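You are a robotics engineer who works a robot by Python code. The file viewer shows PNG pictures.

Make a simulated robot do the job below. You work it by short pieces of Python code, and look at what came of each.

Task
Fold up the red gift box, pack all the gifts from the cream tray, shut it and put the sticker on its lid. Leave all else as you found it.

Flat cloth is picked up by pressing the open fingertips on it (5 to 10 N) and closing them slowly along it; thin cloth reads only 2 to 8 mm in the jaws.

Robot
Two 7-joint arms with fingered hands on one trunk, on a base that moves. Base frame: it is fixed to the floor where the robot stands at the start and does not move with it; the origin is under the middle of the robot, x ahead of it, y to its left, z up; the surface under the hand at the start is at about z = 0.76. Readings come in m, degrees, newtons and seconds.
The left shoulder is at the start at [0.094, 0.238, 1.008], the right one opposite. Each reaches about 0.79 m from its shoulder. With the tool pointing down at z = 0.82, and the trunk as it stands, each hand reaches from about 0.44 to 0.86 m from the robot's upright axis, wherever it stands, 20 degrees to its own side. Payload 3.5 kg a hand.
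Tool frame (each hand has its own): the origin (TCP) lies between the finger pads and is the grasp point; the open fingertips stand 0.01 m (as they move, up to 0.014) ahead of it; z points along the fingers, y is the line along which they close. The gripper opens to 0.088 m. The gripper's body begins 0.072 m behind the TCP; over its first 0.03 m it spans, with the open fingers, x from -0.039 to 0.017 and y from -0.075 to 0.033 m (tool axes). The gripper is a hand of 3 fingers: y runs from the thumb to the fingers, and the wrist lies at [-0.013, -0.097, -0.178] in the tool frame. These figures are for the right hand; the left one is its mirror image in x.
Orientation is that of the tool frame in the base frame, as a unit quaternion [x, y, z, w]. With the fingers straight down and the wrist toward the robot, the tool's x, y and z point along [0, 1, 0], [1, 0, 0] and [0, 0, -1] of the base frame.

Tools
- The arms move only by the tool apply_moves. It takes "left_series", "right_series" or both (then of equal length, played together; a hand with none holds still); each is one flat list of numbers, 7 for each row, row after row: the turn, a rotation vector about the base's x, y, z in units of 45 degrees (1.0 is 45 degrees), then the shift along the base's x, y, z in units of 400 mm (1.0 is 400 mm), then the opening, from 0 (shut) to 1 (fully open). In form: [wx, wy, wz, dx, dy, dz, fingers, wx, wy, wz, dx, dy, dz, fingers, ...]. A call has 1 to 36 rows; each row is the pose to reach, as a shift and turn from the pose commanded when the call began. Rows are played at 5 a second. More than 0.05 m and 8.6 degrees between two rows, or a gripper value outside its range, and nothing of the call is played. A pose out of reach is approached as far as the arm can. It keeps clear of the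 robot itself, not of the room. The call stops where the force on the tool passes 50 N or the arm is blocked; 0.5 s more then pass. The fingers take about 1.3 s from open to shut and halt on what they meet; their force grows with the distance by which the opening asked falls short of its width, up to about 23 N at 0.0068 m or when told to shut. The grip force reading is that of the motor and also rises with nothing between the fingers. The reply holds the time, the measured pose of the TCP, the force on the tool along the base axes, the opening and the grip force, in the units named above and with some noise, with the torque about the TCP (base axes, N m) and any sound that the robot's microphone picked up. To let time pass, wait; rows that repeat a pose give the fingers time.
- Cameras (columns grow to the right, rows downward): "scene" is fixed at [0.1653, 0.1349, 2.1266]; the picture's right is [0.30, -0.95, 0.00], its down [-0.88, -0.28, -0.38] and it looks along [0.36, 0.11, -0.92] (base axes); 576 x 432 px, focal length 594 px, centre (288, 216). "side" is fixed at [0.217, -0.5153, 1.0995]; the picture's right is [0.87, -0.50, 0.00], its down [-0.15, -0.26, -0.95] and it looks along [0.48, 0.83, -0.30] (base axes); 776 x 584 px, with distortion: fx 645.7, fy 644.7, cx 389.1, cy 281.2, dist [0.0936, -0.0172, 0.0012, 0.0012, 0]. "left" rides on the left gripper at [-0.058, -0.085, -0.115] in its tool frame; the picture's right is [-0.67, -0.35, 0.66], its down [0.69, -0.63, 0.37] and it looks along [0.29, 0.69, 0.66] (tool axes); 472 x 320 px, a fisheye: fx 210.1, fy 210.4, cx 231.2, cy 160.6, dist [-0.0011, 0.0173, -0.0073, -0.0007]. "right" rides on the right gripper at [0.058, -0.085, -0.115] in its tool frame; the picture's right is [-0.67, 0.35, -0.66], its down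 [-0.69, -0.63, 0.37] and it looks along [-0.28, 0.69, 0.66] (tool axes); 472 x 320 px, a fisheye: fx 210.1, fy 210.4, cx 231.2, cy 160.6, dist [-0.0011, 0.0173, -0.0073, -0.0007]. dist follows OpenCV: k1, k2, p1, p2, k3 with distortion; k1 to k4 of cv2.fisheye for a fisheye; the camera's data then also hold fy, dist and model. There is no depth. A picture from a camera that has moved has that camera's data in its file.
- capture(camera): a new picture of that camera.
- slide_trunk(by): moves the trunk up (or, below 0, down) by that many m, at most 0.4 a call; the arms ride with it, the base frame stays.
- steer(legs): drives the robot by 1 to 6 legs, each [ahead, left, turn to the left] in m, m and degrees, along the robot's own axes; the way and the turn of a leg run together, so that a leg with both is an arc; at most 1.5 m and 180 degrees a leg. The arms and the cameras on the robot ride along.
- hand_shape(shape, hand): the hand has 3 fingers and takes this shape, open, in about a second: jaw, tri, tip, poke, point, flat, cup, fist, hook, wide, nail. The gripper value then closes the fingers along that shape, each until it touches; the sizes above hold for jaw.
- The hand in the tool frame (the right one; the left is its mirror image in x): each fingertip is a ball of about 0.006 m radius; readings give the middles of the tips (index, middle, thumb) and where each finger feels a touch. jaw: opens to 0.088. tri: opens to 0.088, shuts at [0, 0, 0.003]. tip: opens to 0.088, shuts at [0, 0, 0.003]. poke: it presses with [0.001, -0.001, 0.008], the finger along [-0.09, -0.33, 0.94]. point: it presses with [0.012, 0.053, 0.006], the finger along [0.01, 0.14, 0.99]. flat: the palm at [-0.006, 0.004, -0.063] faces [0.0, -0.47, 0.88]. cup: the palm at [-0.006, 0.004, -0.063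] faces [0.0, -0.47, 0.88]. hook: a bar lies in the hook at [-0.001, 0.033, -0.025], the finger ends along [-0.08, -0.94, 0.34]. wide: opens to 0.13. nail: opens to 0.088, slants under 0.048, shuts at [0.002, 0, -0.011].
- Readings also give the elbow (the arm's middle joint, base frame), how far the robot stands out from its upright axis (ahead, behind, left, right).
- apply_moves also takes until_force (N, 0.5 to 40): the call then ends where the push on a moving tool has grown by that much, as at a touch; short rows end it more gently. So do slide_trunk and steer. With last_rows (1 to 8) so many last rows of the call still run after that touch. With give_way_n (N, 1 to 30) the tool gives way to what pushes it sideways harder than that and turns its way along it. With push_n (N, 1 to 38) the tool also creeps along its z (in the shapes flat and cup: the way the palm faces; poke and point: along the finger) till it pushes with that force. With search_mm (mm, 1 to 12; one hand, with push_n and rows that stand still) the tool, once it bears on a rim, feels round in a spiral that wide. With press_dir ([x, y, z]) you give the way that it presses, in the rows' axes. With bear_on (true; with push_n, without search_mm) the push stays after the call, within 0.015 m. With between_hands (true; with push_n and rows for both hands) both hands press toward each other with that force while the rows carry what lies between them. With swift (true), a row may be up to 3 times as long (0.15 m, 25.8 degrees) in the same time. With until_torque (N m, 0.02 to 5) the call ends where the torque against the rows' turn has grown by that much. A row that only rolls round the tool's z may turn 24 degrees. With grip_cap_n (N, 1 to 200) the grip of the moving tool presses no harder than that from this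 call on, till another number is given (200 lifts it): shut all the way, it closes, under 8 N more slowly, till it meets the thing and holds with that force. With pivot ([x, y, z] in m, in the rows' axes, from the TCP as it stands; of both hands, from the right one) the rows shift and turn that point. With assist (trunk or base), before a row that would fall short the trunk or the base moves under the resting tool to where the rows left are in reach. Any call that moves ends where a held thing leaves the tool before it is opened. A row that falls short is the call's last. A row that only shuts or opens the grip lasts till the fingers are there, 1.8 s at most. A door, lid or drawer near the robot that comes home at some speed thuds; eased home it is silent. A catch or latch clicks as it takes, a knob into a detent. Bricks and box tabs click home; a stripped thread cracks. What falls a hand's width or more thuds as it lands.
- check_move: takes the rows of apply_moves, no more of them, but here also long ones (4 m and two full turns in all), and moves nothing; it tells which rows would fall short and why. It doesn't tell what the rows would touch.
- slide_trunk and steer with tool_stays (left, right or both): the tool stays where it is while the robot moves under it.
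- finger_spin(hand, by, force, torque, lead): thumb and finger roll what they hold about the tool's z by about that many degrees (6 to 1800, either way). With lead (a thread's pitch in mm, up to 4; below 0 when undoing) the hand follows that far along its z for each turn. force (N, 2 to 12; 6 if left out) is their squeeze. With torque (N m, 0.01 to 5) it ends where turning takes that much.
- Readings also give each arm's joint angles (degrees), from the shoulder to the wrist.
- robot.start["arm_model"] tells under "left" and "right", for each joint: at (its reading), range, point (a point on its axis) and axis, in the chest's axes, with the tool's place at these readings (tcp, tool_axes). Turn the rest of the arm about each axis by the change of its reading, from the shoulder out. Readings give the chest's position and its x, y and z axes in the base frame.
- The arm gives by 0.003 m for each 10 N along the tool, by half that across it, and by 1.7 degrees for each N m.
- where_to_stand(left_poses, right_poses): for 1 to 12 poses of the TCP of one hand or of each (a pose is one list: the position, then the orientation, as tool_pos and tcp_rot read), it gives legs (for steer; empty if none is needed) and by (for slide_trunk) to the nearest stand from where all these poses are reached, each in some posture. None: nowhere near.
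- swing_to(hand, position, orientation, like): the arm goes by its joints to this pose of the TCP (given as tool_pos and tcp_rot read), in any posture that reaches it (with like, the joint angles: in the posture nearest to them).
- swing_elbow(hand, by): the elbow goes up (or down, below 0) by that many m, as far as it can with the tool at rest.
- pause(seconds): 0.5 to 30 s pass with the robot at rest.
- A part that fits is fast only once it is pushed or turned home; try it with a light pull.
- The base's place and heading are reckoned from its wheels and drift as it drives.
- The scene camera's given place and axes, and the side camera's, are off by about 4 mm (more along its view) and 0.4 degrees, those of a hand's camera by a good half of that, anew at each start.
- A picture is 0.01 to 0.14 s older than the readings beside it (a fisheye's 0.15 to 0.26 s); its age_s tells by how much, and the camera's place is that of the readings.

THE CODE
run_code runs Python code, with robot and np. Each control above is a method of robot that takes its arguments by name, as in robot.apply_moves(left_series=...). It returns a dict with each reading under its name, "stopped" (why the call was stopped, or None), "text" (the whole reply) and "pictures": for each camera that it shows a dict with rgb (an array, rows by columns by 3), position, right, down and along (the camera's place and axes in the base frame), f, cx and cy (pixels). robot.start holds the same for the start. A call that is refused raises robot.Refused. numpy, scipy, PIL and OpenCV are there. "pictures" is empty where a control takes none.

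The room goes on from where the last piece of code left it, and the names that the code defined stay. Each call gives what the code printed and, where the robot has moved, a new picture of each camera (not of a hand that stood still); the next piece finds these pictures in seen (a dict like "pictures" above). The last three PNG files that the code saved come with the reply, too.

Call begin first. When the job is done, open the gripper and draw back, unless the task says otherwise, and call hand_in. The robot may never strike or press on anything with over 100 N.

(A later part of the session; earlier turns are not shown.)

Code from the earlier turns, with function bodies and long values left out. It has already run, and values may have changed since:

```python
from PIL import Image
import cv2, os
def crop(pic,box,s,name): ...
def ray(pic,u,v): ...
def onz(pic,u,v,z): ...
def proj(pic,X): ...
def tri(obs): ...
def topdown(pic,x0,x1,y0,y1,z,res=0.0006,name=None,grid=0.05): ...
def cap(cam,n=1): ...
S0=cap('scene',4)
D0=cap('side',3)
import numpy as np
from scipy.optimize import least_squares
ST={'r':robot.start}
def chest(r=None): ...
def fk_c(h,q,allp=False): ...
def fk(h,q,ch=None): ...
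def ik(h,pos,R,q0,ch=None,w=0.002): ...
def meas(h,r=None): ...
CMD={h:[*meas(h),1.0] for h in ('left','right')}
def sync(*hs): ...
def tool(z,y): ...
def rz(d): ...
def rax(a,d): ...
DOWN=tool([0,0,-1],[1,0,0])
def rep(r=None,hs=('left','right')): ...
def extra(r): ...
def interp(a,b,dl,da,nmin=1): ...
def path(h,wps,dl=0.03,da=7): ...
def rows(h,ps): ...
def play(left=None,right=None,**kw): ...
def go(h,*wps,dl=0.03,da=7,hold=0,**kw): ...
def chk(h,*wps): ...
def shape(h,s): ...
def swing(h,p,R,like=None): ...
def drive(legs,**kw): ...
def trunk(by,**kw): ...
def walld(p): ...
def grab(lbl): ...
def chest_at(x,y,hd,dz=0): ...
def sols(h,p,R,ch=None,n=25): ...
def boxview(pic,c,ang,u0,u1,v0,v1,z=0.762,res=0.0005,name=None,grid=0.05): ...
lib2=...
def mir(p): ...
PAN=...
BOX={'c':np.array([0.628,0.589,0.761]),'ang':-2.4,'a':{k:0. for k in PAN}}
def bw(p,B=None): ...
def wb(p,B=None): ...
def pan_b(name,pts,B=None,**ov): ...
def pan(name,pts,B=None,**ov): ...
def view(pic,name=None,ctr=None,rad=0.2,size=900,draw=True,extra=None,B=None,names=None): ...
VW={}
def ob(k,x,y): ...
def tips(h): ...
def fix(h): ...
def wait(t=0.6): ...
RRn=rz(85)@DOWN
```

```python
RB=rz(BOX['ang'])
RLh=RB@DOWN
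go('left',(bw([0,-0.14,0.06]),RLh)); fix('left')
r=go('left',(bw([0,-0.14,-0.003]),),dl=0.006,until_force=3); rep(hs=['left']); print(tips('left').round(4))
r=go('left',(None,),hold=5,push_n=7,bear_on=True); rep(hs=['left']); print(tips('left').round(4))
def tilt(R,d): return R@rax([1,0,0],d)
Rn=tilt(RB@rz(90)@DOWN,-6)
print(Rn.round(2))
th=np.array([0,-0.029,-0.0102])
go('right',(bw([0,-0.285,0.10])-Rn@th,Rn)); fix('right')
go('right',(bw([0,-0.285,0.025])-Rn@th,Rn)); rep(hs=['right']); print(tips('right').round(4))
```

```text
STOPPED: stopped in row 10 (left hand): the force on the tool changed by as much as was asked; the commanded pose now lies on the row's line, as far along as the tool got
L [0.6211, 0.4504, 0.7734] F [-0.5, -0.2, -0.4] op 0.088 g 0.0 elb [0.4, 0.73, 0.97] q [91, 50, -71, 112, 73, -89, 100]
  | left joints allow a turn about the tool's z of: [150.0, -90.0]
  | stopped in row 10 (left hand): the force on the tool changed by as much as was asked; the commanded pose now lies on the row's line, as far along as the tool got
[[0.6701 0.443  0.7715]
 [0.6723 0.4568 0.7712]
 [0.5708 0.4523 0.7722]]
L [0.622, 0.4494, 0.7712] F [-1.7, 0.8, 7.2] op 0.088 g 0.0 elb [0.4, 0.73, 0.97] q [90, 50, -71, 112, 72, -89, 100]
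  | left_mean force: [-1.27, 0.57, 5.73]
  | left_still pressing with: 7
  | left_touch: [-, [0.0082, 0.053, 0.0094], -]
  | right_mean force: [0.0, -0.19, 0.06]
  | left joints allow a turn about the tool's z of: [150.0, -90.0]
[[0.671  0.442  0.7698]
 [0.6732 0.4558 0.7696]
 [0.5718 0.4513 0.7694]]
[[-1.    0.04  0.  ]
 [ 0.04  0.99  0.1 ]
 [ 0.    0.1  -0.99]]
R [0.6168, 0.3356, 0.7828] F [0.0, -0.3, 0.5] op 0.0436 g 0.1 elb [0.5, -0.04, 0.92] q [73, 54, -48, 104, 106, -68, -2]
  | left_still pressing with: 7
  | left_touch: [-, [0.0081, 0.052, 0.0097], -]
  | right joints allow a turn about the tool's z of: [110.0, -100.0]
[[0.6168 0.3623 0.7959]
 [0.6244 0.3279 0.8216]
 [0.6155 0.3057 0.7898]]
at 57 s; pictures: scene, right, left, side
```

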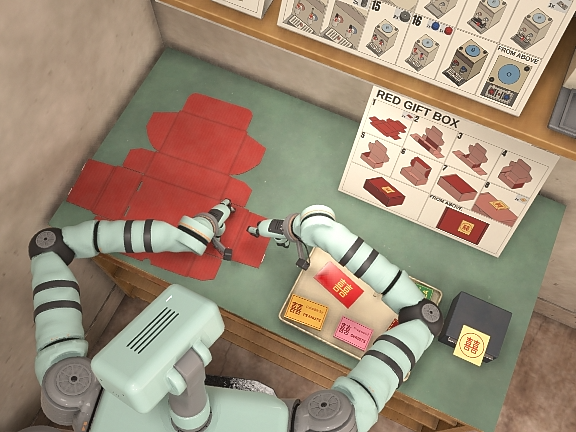

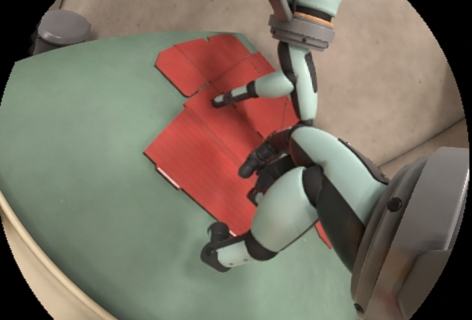

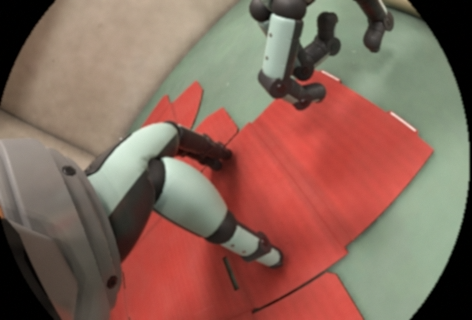

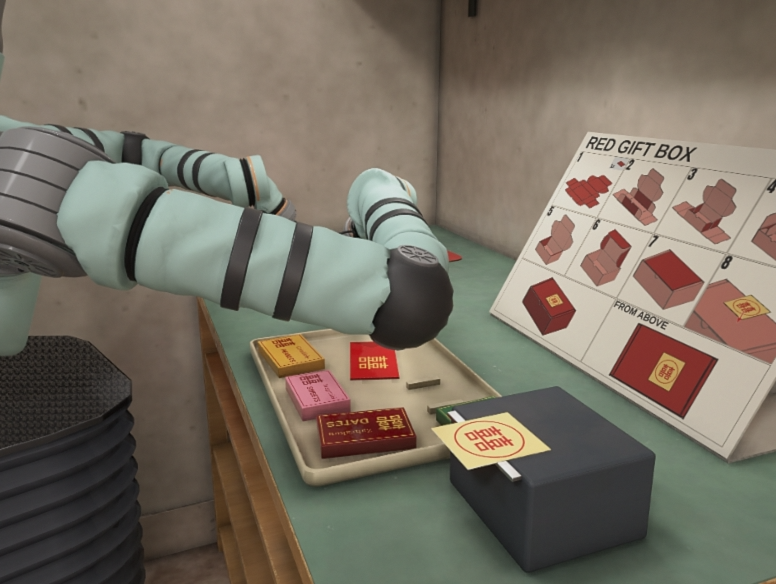

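```python
def elbow(h,by):
    r=robot.swing_elbow(hand=h,by=by); ST['r']=r; return r
wait(); print(meas('right')[0],CMD['right'][0])
elbow('right',0.10); rep(hs=['right'])
fix('right'); print(meas('right')[0],CMD['right'][0])
r=go('right',(bw([0,-0.285,0.012])-Rn@th,Rn)); print(tips('right').round(4))
r=go('right',(bw([0,-0.285,-0.002])-Rn@th,Rn),dl=0.002,until_force=2); wait(); rep(hs=['right']); print(tips('right').round(4))
p=cap('right',2); crop(p,(120,120,330,300),5,'a.png')
p=cap('left',2); crop(p,(230,0,450,180),4,'b.png');
```

```text
[0.6166 0.3355 0.7831] [0.61731783 0.33413108 0.7788872 ]
R [0.6178, 0.3354, 0.7819] F [0.2, 0.5, -0.2] op 0.0436 g 0.1 elb [0.52, -0.04, 1.02] q [96, 63, -82, 105, 116, -42, -13]
  | left_still pressing with: 7
  | left_touch: [-, [0.0077, 0.052, 0.0087], -]
[0.6168 0.3323 0.7786] [0.61731783 0.33413108 0.7788872 ]
[[0.6161 0.3586 0.7773]
 [0.6239 0.3245 0.8034]
 [0.6149 0.302  0.7718]]
R [0.6171, 0.3336, 0.7582] F [1.0, 0.2, 0.7] op 0.0439 g 0.1 elb [0.51, -0.04, 1.0] q [94, 62, -82, 104, 114, -41, -14]
  | left_mean force: [-1.7, 0.96, 7.12]
  | left_still pressing with: 7
  | left_touch: [-, [0.0078, 0.0537, 0.0089], -]
  | right_mean force: [0.28, 0.1, 0.99]
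  | right_touch: [-, -, [-0.0026, -0.0247, -0.004]]
[[0.6172 0.3604 0.771 ]
 [0.6249 0.3263 0.7971]
 [0.6161 0.304  0.7662]]
at 62 s; pictures: scene, right, side, a.png, b.png
```

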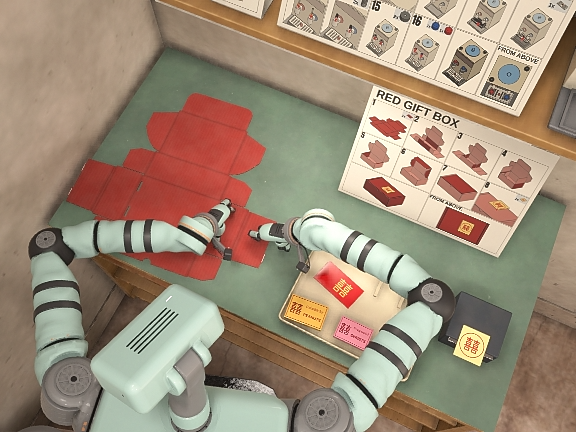

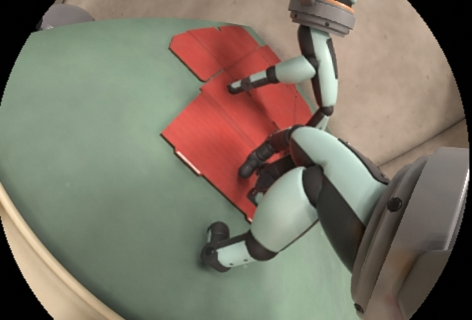

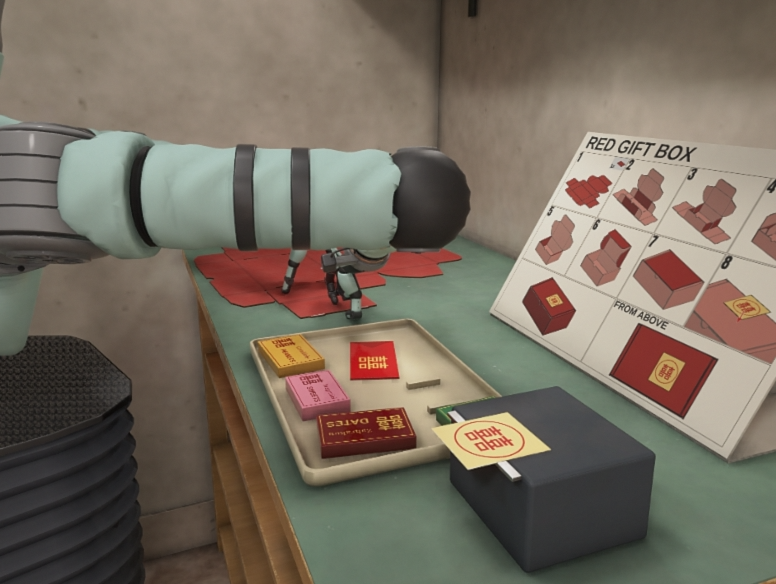

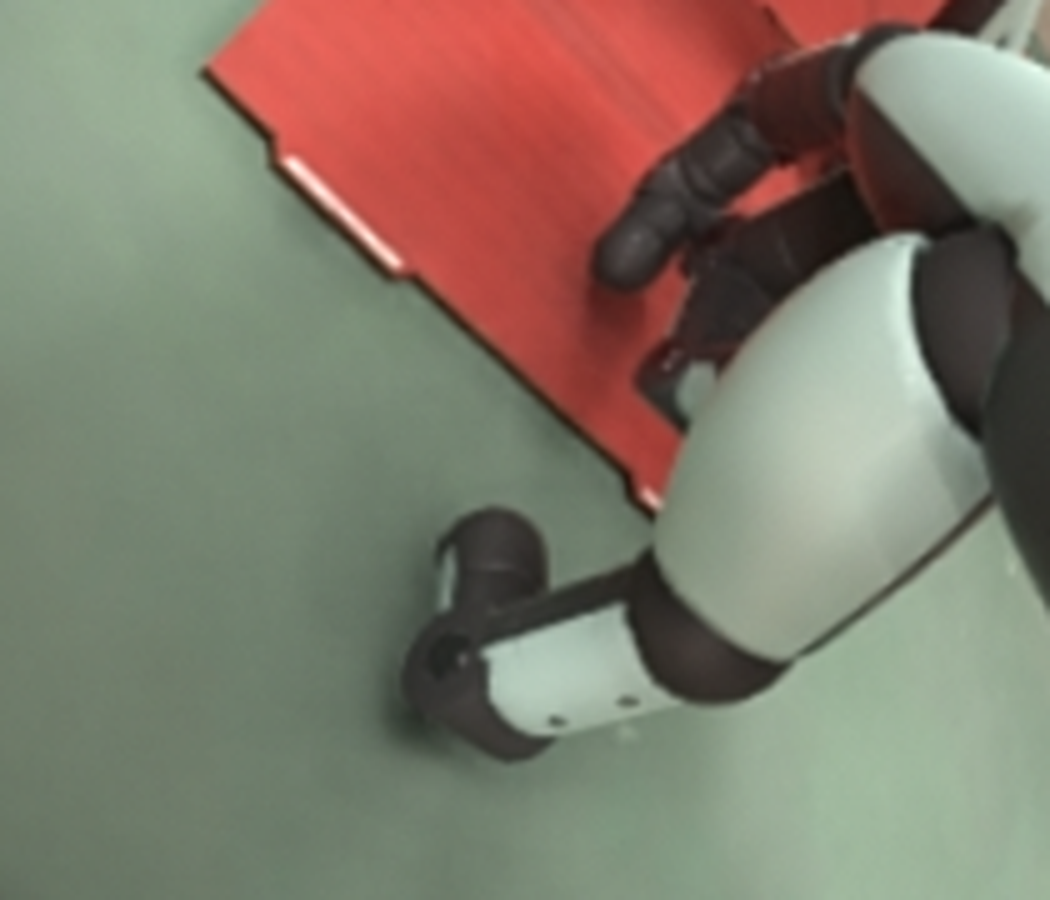

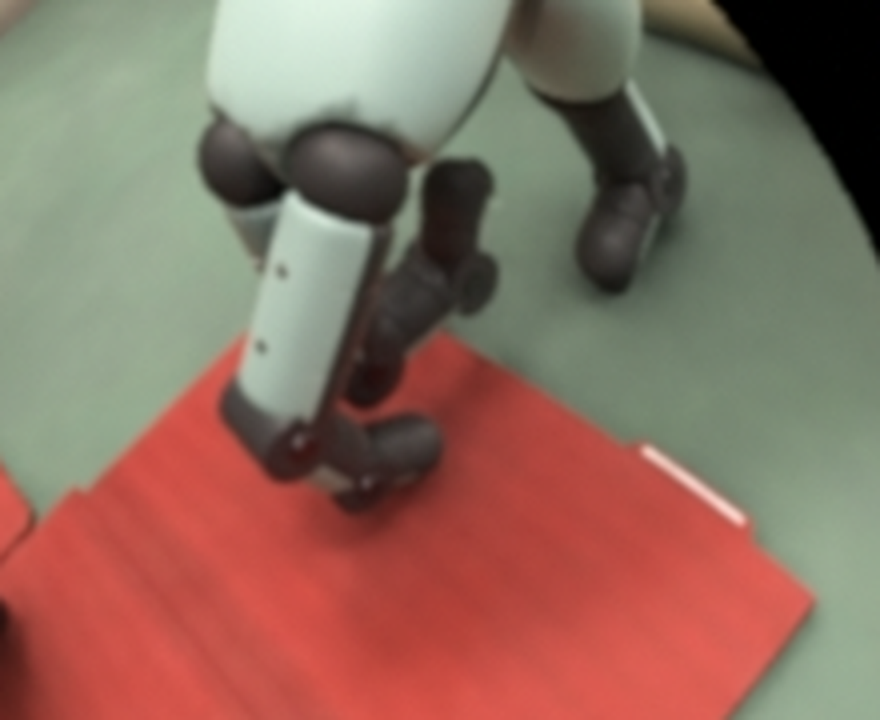

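```python
p0=CMD['right'][0].copy()
r=go('right',(p0+RB@[0,0.028,0],),dl=0.003,until_force=3); wait(); rep(); print(wb(tips('right')).round(4))
p=cap('right',2); crop(p,(120,120,330,300),4,'a.png')
p=cap('left',2); crop(p,(230,0,450,180),4,'b.png');
```

```text
L [0.6222, 0.4494, 0.7711] F [-0.9, 0.4, 6.9] op 0.0881 g 0.1 elb [0.4, 0.73, 0.97] q [90, 50, -71, 112, 71, -89, 100]
R [0.6177, 0.3606, 0.7589] F [0.5, -2.4, 2.1] op 0.0434 g 0.1 elb [0.53, -0.01, 1.0] q [95, 57, -82, 101, 112, -41, -10]
  | left_mean force: [-1.04, 0.05, 7.3]
  | left_still pressing with: 7
  | left_touch: [-, [0.0088, 0.0526, 0.0093], -]
  | right_mean force: [0.02, -2.08, 0.99]
  | right_touch: [-, -, [-0.0007, -0.0244, -0.0074]]
[[-0.0018 -0.2019  0.0107]
 [ 0.0074 -0.2356  0.0368]
 [-0.0004 -0.2583  0.0059]]
at 65 s; pictures: scene, right, side, a.png, b.png
```

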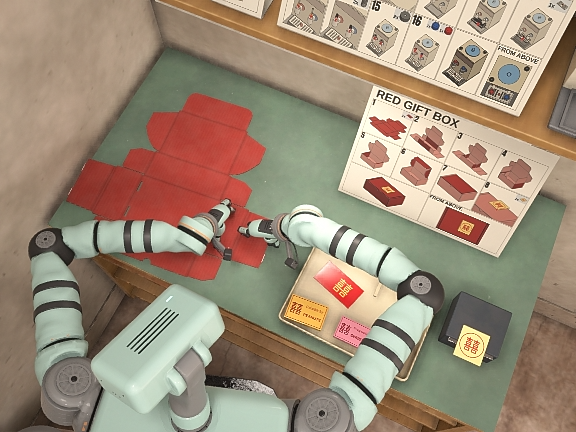

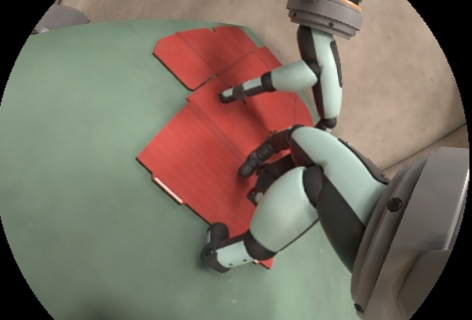

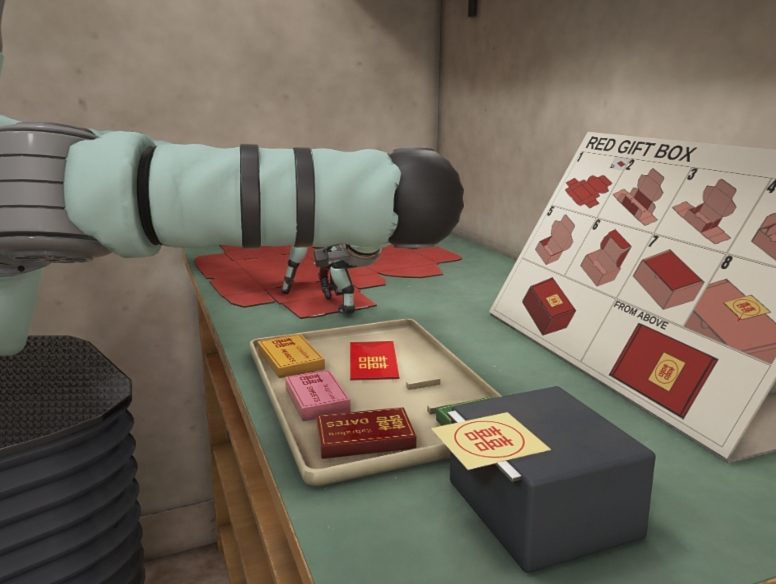

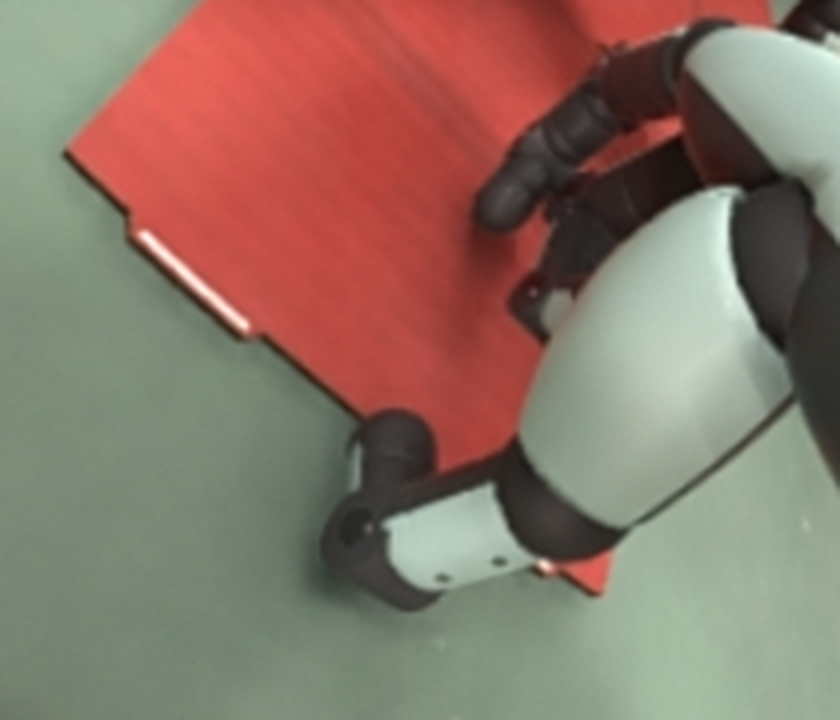

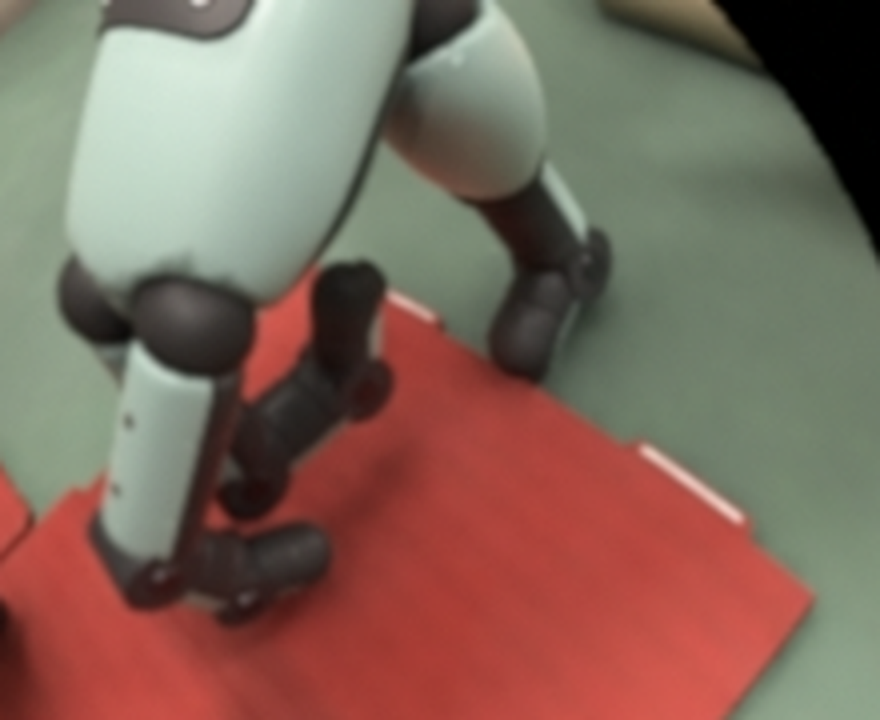

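```python
p0=CMD['right'][0].copy()
def arcd(a,r=0.076): a=np.radians(a); return np.array([0,r*(1-np.cos(a)),r*np.sin(a)])
r=go('right',*[(p0+RB@arcd(a),) for a in (2,4,7,10,13,16)]); wait(); rep(hs=['right']); print(wb(tips('right')).round(4))
p=cap('right',2); crop(p,(90,70,330,300),3.5,'a.png')
p=cap('side',2); crop(p,(250,240,420,330),6,'b.png');
```

```text
R [0.6178, 0.3634, 0.7788] F [0.0, 0.2, 0.9] op 0.0436 g 0.1 elb [0.52, -0.01, 1.01] q [97, 58, -82, 101, 113, -42, -9]
  | left_mean force: [-0.52, 0.13, 7.65]
  | left_still pressing with: 7
  | left_touch: [-, [0.0077, 0.0524, 0.0095], -]
  | right_mean force: [-0.06, -0.1, 0.05]
[[-0.0018 -0.199   0.0306]
 [ 0.0073 -0.2328  0.0567]
 [-0.0018 -0.2552  0.0252]]
at 67 s; pictures: scene, right, side, a.png, b.png
```

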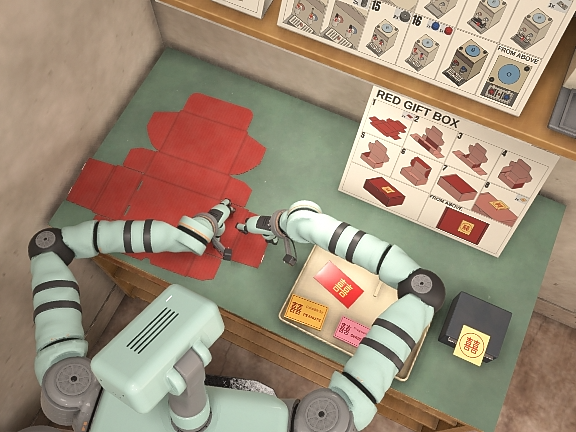

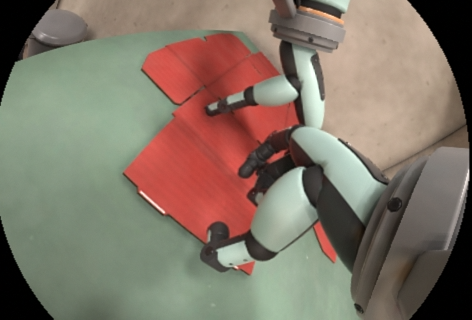

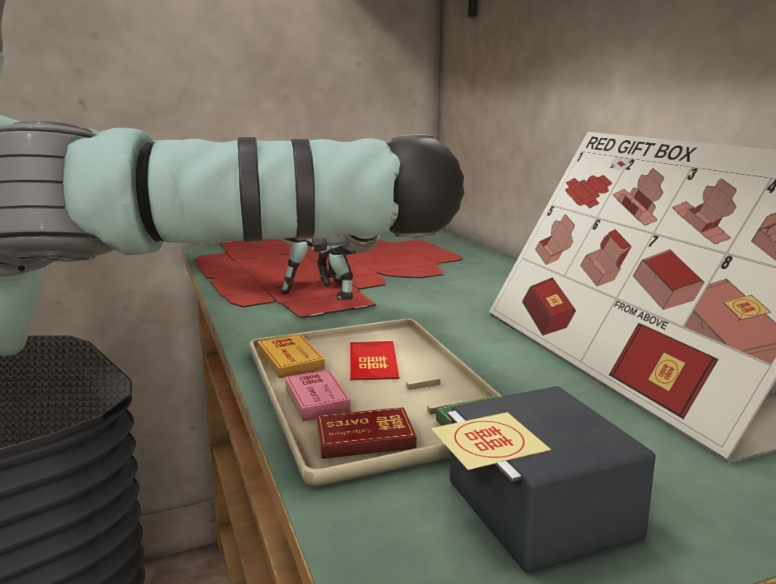

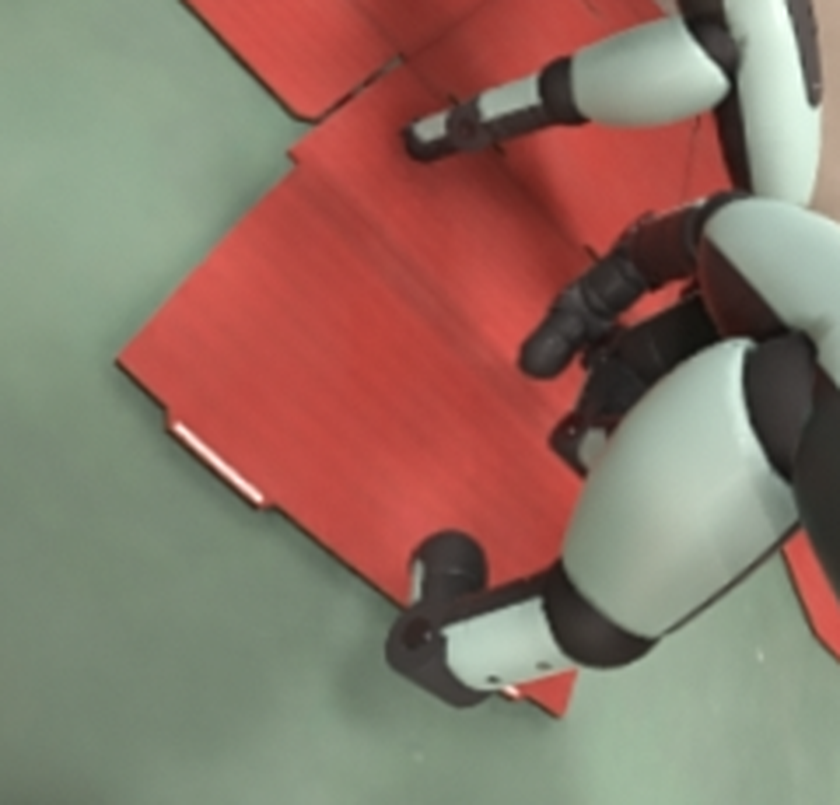

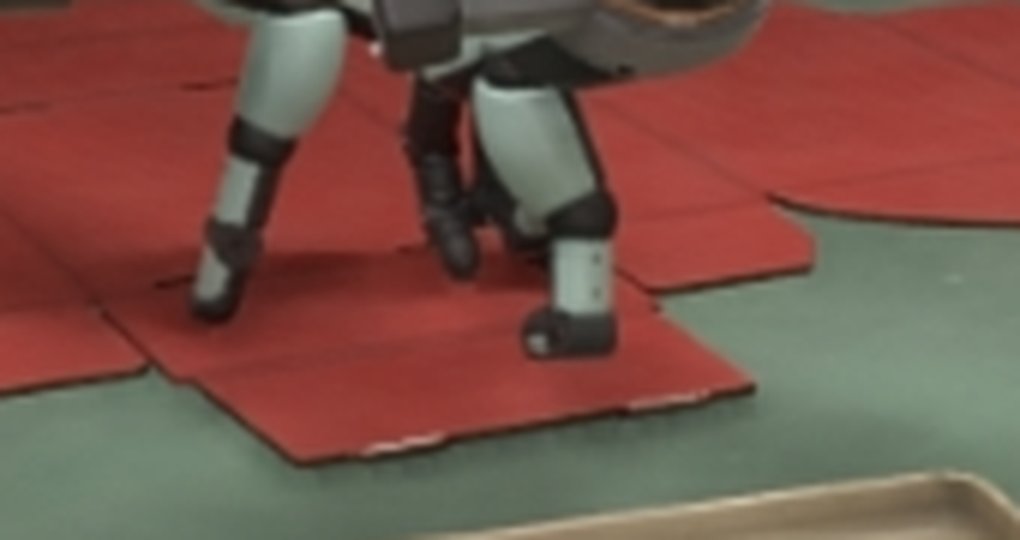

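```python
def mf(h,r=None):
    r=r or ST['r']; k=h+'_mean force'
    return np.array(r[k] if k in r else r[h+'_wrist_force'],float)
def step(h,d,R=None,g=None,hold=3):
    r=go(h,(CMD[h][0]+np.array(d,float),R,g),hold=hold); return mf(h)
go('right',(p0+RB@[0,-0.012,0.018],),(p0+RB@[0,-0.012,0.0008],),hold=2); print(mf('right'),wb(tips('right')[2]).round(4))
for i in range(16):
    F=step('right',RB@[0,0.002 if i<3 else 0.001,0])@RB
    print(i,F.round(2),wb(tips('right')[2]).round(4),ST['r'].get('right_touch'))
    if F[1]<-2.5: break
for i in range(6):
    dv=np.clip((F[1]+3.0)*0.0005,-0.001,0.0015)
    F=step('right',RB@[0,dv,0.002])@RB
    print('up',F.round(2),wb(tips('right')[2]).round(4),ST['r'].get('right_touch'))
    if F[1]>-0.5: break
p=cap('right',2); crop(p,(90,70,330,300),3.5,'a.png')
p=cap('side',2); crop(p,(250,240,420,330),6,'b.png');
```

```text
[0.19 0.06 0.23] [-0.002  -0.2716  0.0057]
0 [ 0.16 -0.08 -0.03] [-0.0011 -0.2691  0.0062] None
1 [-0.48  0.15 -0.22] [-0.0018 -0.2659  0.0055] None
2 [ 0.33  0.07 -0.2 ] [-0.003  -0.2639  0.0057] None
3 [ 0.42  0.09 -0.07] [-0.0023 -0.2636  0.0071] None
4 [0.24 0.08 0.46] [-0.0017 -0.261   0.0063] None
5 [-0.21  0.12 -0.08] [-0.0023 -0.26    0.0058] None
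6 [0.17 0.07 0.  ] [-0.0029 -0.2595  0.0055] None
7 [ 0.27 -0.12  0.18] [-0.0012 -0.2577  0.0065] None
8 [ 0.36 -1.05  0.17] [-0.0016 -0.2573  0.0063] [None, None, [-0.0016, -0.0249, -0.0055]]
9 [-1.02 -3.04  0.98] [-0.0019 -0.2571  0.0048] [None, None, [-0.0025, -0.0256, -0.0047]]
up [-1.15 -3.64  0.07] [-0.0011 -0.2583  0.0066] [None, None, [-0.003, -0.0244, -0.0045]]
up [-0.52 -3.79 -0.04] [-0.0006 -0.2574  0.0109] [None, None, [-0.0033, -0.0244, -0.0055]]
up [-0.18 -1.51  0.25] [-0.0007 -0.2571  0.014 ] None
up [-0.29 -0.08  0.31] [-2.000e-04 -2.547e-01  1.520e-02] None
at 82 s; pictures: scene, right, side, a.png, b.png
```

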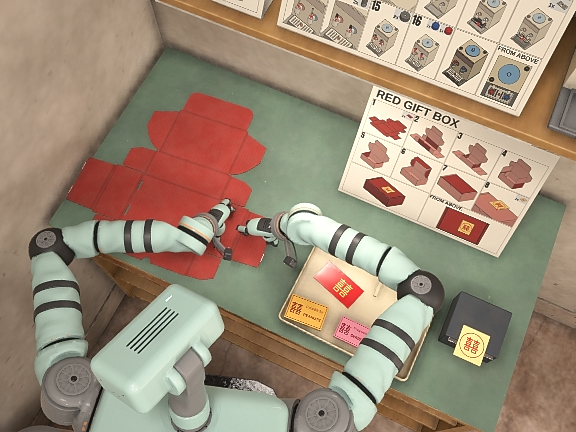

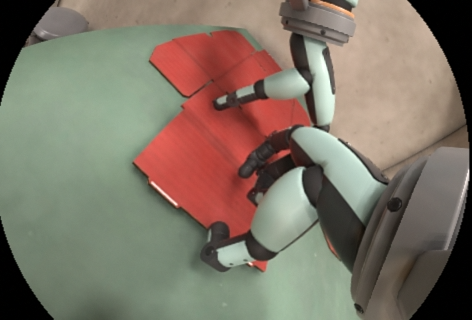

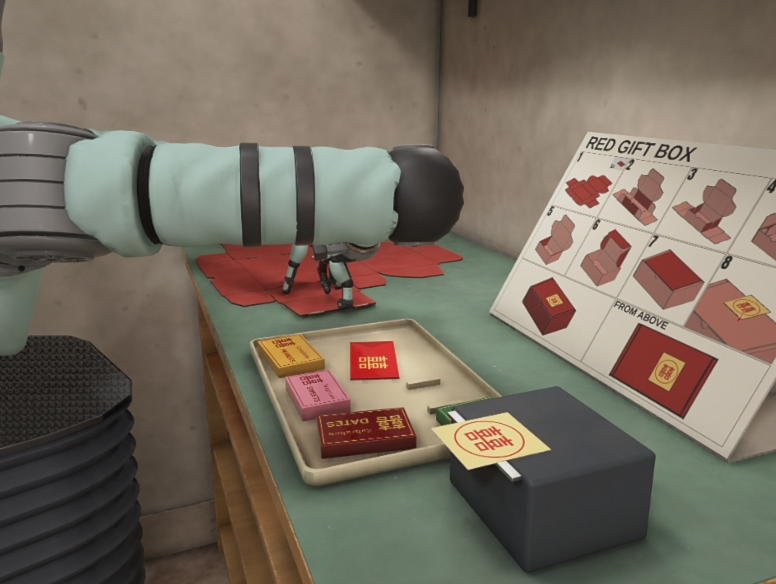

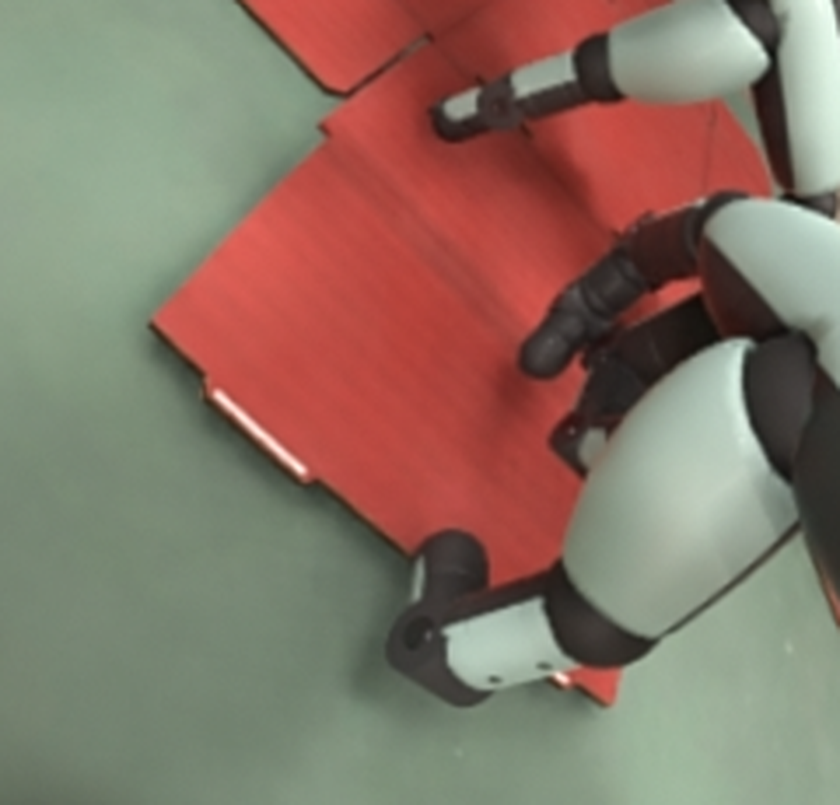

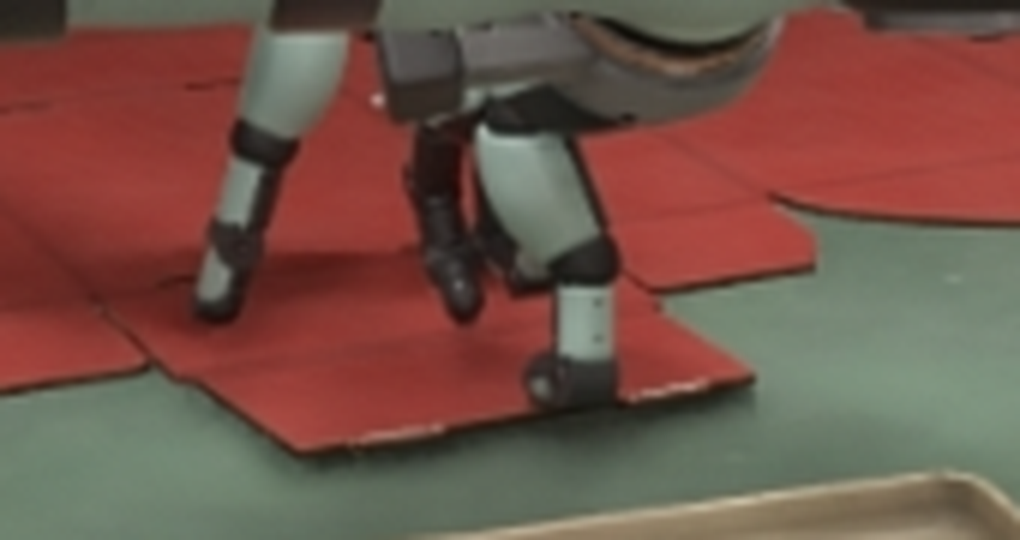

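```python
go('right',(p0+RB@[0,-0.012,0.010],),(p0+RB@[0,-0.012,0.0008],),hold=2)
for i in range(12):
    F=step('right',RB@[0,0.003 if i<2 else 0.001,0])@RB
    print(i,F.round(2),wb(tips('right')[2]).round(4),ST['r'].get('right_touch'))
    if F[1]<-2.0: break
for i in range(6):
    dv=np.clip((F[1]+3.0)*0.0005,-0.001,0.0015)+0.0003
    F=step('right',RB@[0,dv,0.002])@RB
    print('up',F.round(2),wb(tips('right')[2]).round(4),ST['r'].get('right_touch'))
    if F[1]>-0.5: break
p=cap('side',2); crop(p,(250,240,420,330),5,'a.png');
go('right',(CMD['right'][0]+RB@[0,-0.015,0],),hold=2)
p=cap('side',2); crop(p,(250,240,420,330),5,'b.png');
```

```text
0 [ 0.55 -0.03 -0.27] [ 1.000e-04 -2.658e-01  9.000e-03] None
1 [ 0.   -0.05 -0.15] [ 0.0011 -0.2646  0.0064] None
2 [ 0.22 -0.4  -0.06] [-0.0003 -0.2612  0.009 ] None
3 [-0.19 -0.05 -0.41] [-0.0003 -0.2593  0.009 ] None
4 [ 0.2  -0.18  0.1 ] [ 0.001  -0.2584  0.0069] None
5 [ 0.58 -0.72  0.23] [-0.0017 -0.2587  0.0081] [None, None, [0.0002, -0.0235, -0.0085]]
6 [-0.16 -1.14  0.19] [-0.0005 -0.2586  0.0049] [None, None, [-0.0007, -0.0255, -0.008]]
7 [ 0.05 -3.07  0.21] [-0.0028 -0.2563  0.0058] [None, None, [-0.0006, -0.0255, -0.0063]]
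up [-1.38 -4.46 -0.23] [-0.0019 -0.2564  0.0081] [None, None, [-0.0011, -0.0249, -0.0049]]
up [-1.11 -3.95 -0.38] [-0.0026 -0.2564  0.0112] [None, None, [-0.0031, -0.025, -0.0048]]
up [-0.74 -3.18 -0.22] [-0.0028 -0.2566  0.0127] [None, None, [-0.0017, -0.0238, -0.0046]]
up [-0.3  -0.22  0.23] [-0.001  -0.2564  0.0156] None
at 97 s; pictures: scene, right, side, a.png, b.png
```

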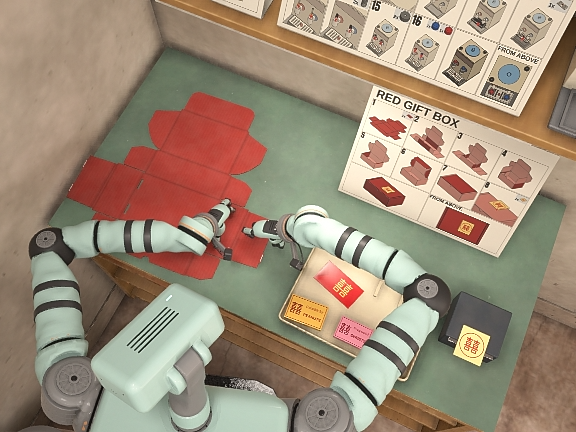

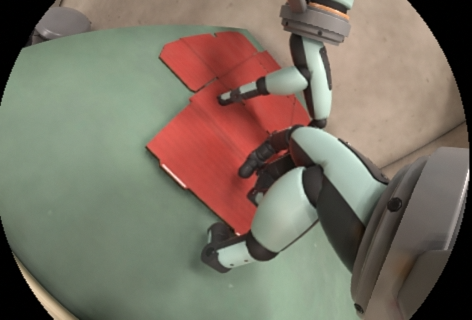

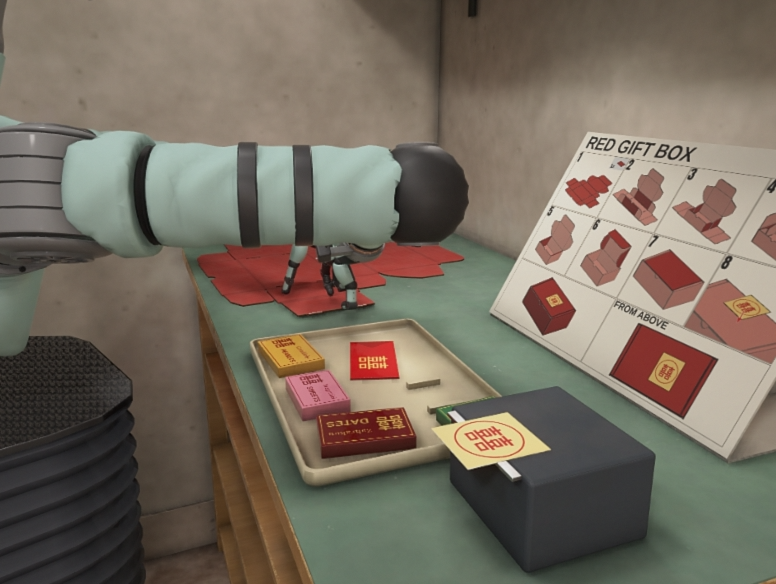

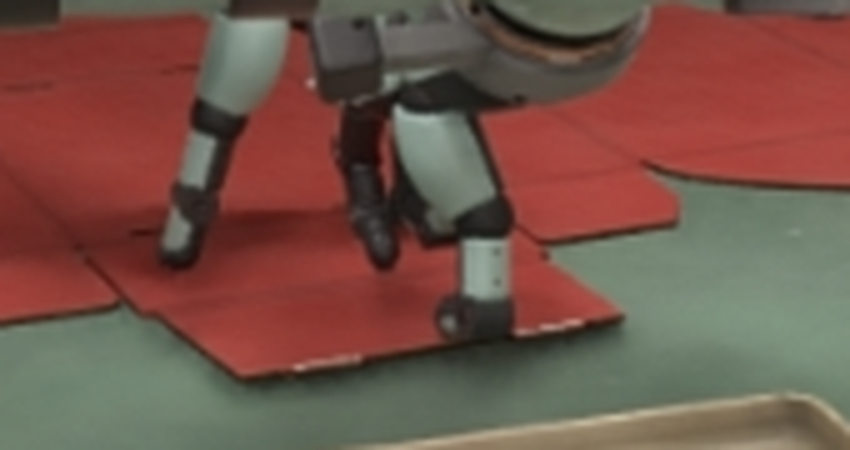

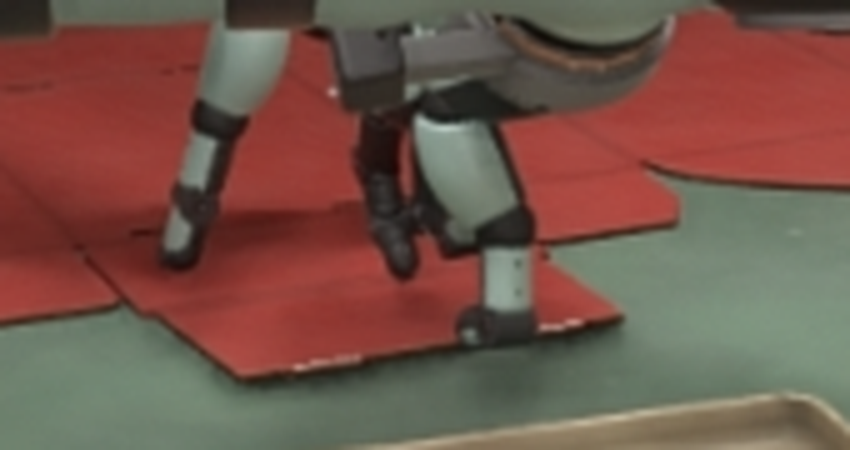

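```python
lib3=r'''
import copy
from scipy.ndimage import map_coordinates
def redness(pic):
    a=pic['rgb'].astype(np.float32); return np.clip((a[...,0]-a[...,1])/(a[...,0]+a[...,1]+10),-0.05,0.3)
def edge_samples(names,ds=0.008):
    out=[]
    for k in names:
        Pq=np.array(PAN[k][3]); cen=Pq.mean(0)
        for i in range(len(Pq)):
            a,b=Pq[i],Pq[(i+1)%len(Pq)]; L=np.linalg.norm(b-a)
            if L<0.012: continue
            t=(b-a)/L; n=np.array([t[1],-t[0]]); n*=np.sign(n@((a+b)/2-cen))
            m=max(1,int(L/ds))
            for s in (np.arange(m)+.5)/m: out.append((k,a+(b-a)*s,t,n))
    return out
def setp(B,free,x):
    B=copy.deepcopy(B)
    for k,v in zip(free,x):
        if k in 'xyz': B['c']['xyz'.index(k)]=v/1000
        elif k=='ang': B['ang']=v
        else:
            for kk in k.split('+'): B['a'][kk]=v
    return B
def getp(B,free): return np.array([B['c']['xyz'.index(k)]*1000 if k in 'xyz' else B['ang'] if k=='ang' else B['a'][k.split('+')[0]] for k in free],float)
def wpts(E,B,off=0,al=0):
    X=np.zeros((len(E),3)); ks=np.array([e[0] for e in E])
    for k in set(ks):
        idx=np.where(ks==k)[0]; X[idx]=pan(k,np.array([E[i][1]+off*E[i][3]+al*E[i][2] for i in idx]),B)
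    return X
def fit(pics,free=('x','y','ang'),B=None,names=None,rngs=(8,4,2.5),verbose=True):
    B=B or BOX; E=edge_samples(names or list(PAN)); x=getp(B,free); x00=x.copy()
    for rg in rngs:
        Bc=setp(B,free,x); X=wpts(E,Bc); Xo=wpts(E,Bc,0.003); Xt=wpts(E,Bc,0,0.003); M=[]
        for pic in pics:
            red=redness(pic); h,w=red.shape; uv=proj(pic,X); t=proj(pic,Xt)-uv; t/=np.linalg.norm(t,axis=1,keepdims=True)+1e-9
            n=np.c_[t[:,1],-t[:,0]]; n*=np.sign(((proj(pic,Xo)-uv)*n).sum(1))[:,None]
            mask=np.zeros((h,w),np.uint8)
            for k in PAN:
                Pq=pan(k,PAN[k][3],Bc); Q=np.vstack([np.linspace(Pq[i],Pq[(i+1)%len(Pq)],6) for i in range(len(Pq))])
                cv2.fillPoly(mask,[(np.clip(proj(pic,Q),-2000,2000)*16).astype(np.int32)],1,8,4)
            ok=(uv[:,0]>5)&(uv[:,0]<w-5)&(uv[:,1]>5)&(uv[:,1]<h-5)
            o=uv+3.5*n; ok&=map_coordinates(mask,[o[:,1],o[:,0]],order=0)==0
            s=np.arange(-rg-2,rg+2.01,0.25); G=uv[:,None]+s[None,:,None]*n[:,None]; pr=map_coordinates(red,[G[...,1],G[...,0]],order=1)
            idx=[];tg=[]
            for i in np.where(ok)[0]:
                c=np.where((pr[i,8:-9]>=0.13)&(pr[i,9:-8]<0.13))[0]+8
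                c=[j for j in c if pr[i,j-8]>0.22 and pr[i,j+8]<0.05]
                if c: j=min(c,key=lambda j:abs(s[j])); idx.append(i); tg.append(uv[i]+n[i]*(s[j]+0.125))
            if idx: M.append((pic,np.array(idx),np.array(tg),n[idx]))
        def f(xx):
            X=wpts(E,setp(B,free,xx)); return np.concatenate([((proj(p,X[i])-tg)*n).sum(1) for p,i,tg,n in M]+[(xx-x00)*0.03])
        s_=least_squares(f,x,loss='cauchy',f_scale=0.8,diff_step=None,x_scale=1.0); x=s_.x
    if verbose: print('fit',dict(zip(free,x.round(1).tolist())),'n',[len(m[1]) for m in M],'med',np.median(np.abs(s_.fun)).round(2))
    return setp(B,free,x)
def fitpts(obs,free,B=None):
    B=B or BOX; x0=getp(B,free)
    def f(xx):
        Bc=setp(B,free,xx); return np.concatenate([proj(o[0],pan(k,p,Bc))-o[1:] for k,p,o in obs]+[(xx-x0)*0.02])
    s=least_squares(f,x0); print('fitpts',dict(zip(free,s.x.round(1).tolist())),'res',s.fun[:2*len(obs)].round(1)); return setp(B,free,s.x)
'''
open('lib3.py','w').write(lib3); exec(lib3)
b=fit([S0]); b=fit([D0]); 
BOX['a']['rR']=3
ps={c:cap(c,2) for c in ('scene','side','left','right')}
for c in ps: print(c); b=fit([ps[c]])
BOX=fit([ps['left'],ps['right']],('x','y','ang','rR'))
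view(ps['right'],'a.png',ctr=bw([0,-0.18,0]),rad=0.15); view(ps['scene'],'b.png',rad=0.35);
```

```text
fit {'x': 628.6, 'y': 589.7, 'ang': -2.4} n [202] med 0.37
fit {'x': 629.6, 'y': 589.1, 'ang': -2.8} n [199] med 0.38
scene
fit {'x': 632.6, 'y': 591.9, 'ang': -3.8} n [171] med 0.39
side
fit {'x': 633.0, 'y': 589.3, 'ang': -4.1} n [147] med 0.38
left
fit {'x': 631.1, 'y': 597.3, 'ang': -4.0} n [75] med 0.62
right
fit {'x': 627.7, 'y': 601.4, 'ang': -3.1} n [75] med 0.55
fit {'x': 629.6, 'y': 597.2, 'ang': -3.6, 'rR': 2.3} n [72, 82] med 0.9
at 97 s; pictures: a.png, b.png
```

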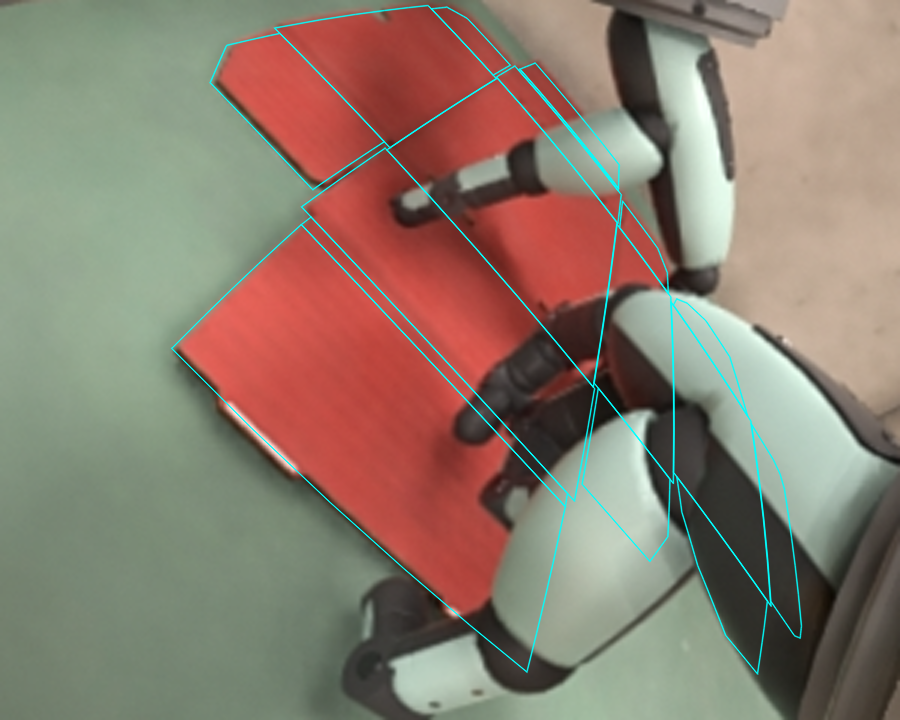

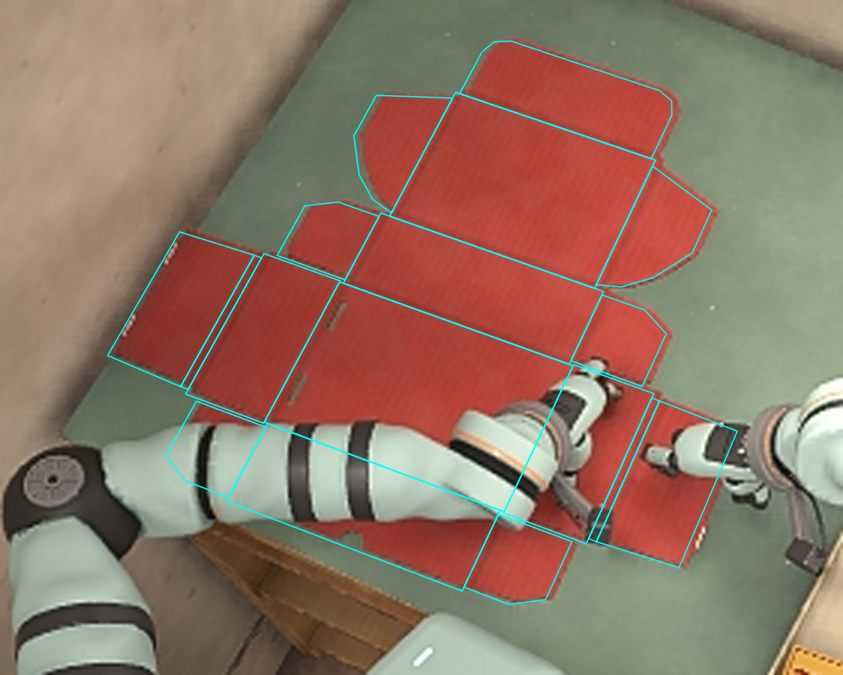

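```python
OFF={'scene':np.array([-0.0025,0.0055,0]),'side':np.array([-0.003,0.008,0])}
def cap(cam,n=2):
    ps=[robot.capture(camera=cam) for _ in range(n)]
    ps=[p['pictures'][cam] if 'pictures' in p else p for p in ps]
    p=dict(ps[-1]); p['rgb']=np.mean([q['rgb'].astype(float) for q in ps],0).round().astype(np.uint8)
    p['position']=np.array(p['position'])+OFF.get(cam,0); return p
BOX['ang']=-3.9; BOX['c'][:2]=[0.630,0.5975]; RB=rz(BOX['ang'])
sync('left'); go('left',(CMD['left'][0]+[0,0,0.004],tilt(RLh,-1.5)))
r=go('left',(None,),hold=8,push_n=10,bear_on=True); rep(hs=['left'])
Rn0=RB@rz(90)@DOWN
def TH(p,t,R0=None): R=tilt(Rn0 if R0 is None else R0,-t); return (np.array(p)-R@th,R)
go('right',TH(bw([0,-0.277,0.012]),9)); fix('right')
go('right',TH(bw([0,-0.277,0.0045]),9),hold=2); print(mf('right'),wb(tips('right')[2]).round(4),ST['r'].get('right_touch'))
r=go('right',TH(bw([0,-0.258,0.0045]),9),dl=0.002,until_force=2.5); wait(); print(r['stopped'],mf('right')@RB,wb(tips('right')[2]).round(4),ST['r'].get('right_touch'))
```

```text
L [0.6218, 0.4486, 0.7709] F [-3.1, 0.9, 10.4] op 0.0874 g 0.0 elb [0.4, 0.73, 0.97] q [90, 50, -71, 112, 70, -89, 101]
  | left_mean force: [-1.1, 0.7, 8.77]
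  | left_still pressing with: 10
  | left_touch: [-, [0.0086, 0.0508, 0.0086], [0.0008, -0.0505, 0.0071]]
  | right_mean force: [0.02, 0.02, -0.18]
  | left joints allow a turn about the tool's z of: [160.0, -50.0]
[-0.31 -0.32  1.86] [-0.0006 -0.2792  0.0054] [None, None, [-0.0027, -0.0283, -0.0055]]
stopped in row 3 (right hand): the force on the tool changed by as much as was asked; the commanded pose now lies on the row's line, as far along as the tool got [-0.6063177   0.21926889  1.8       ] [-0.0016 -0.2766  0.0049] [None, None, [-0.0016, -0.0266, -0.0042]]
at 103 s; pictures: scene, right, left, side
```

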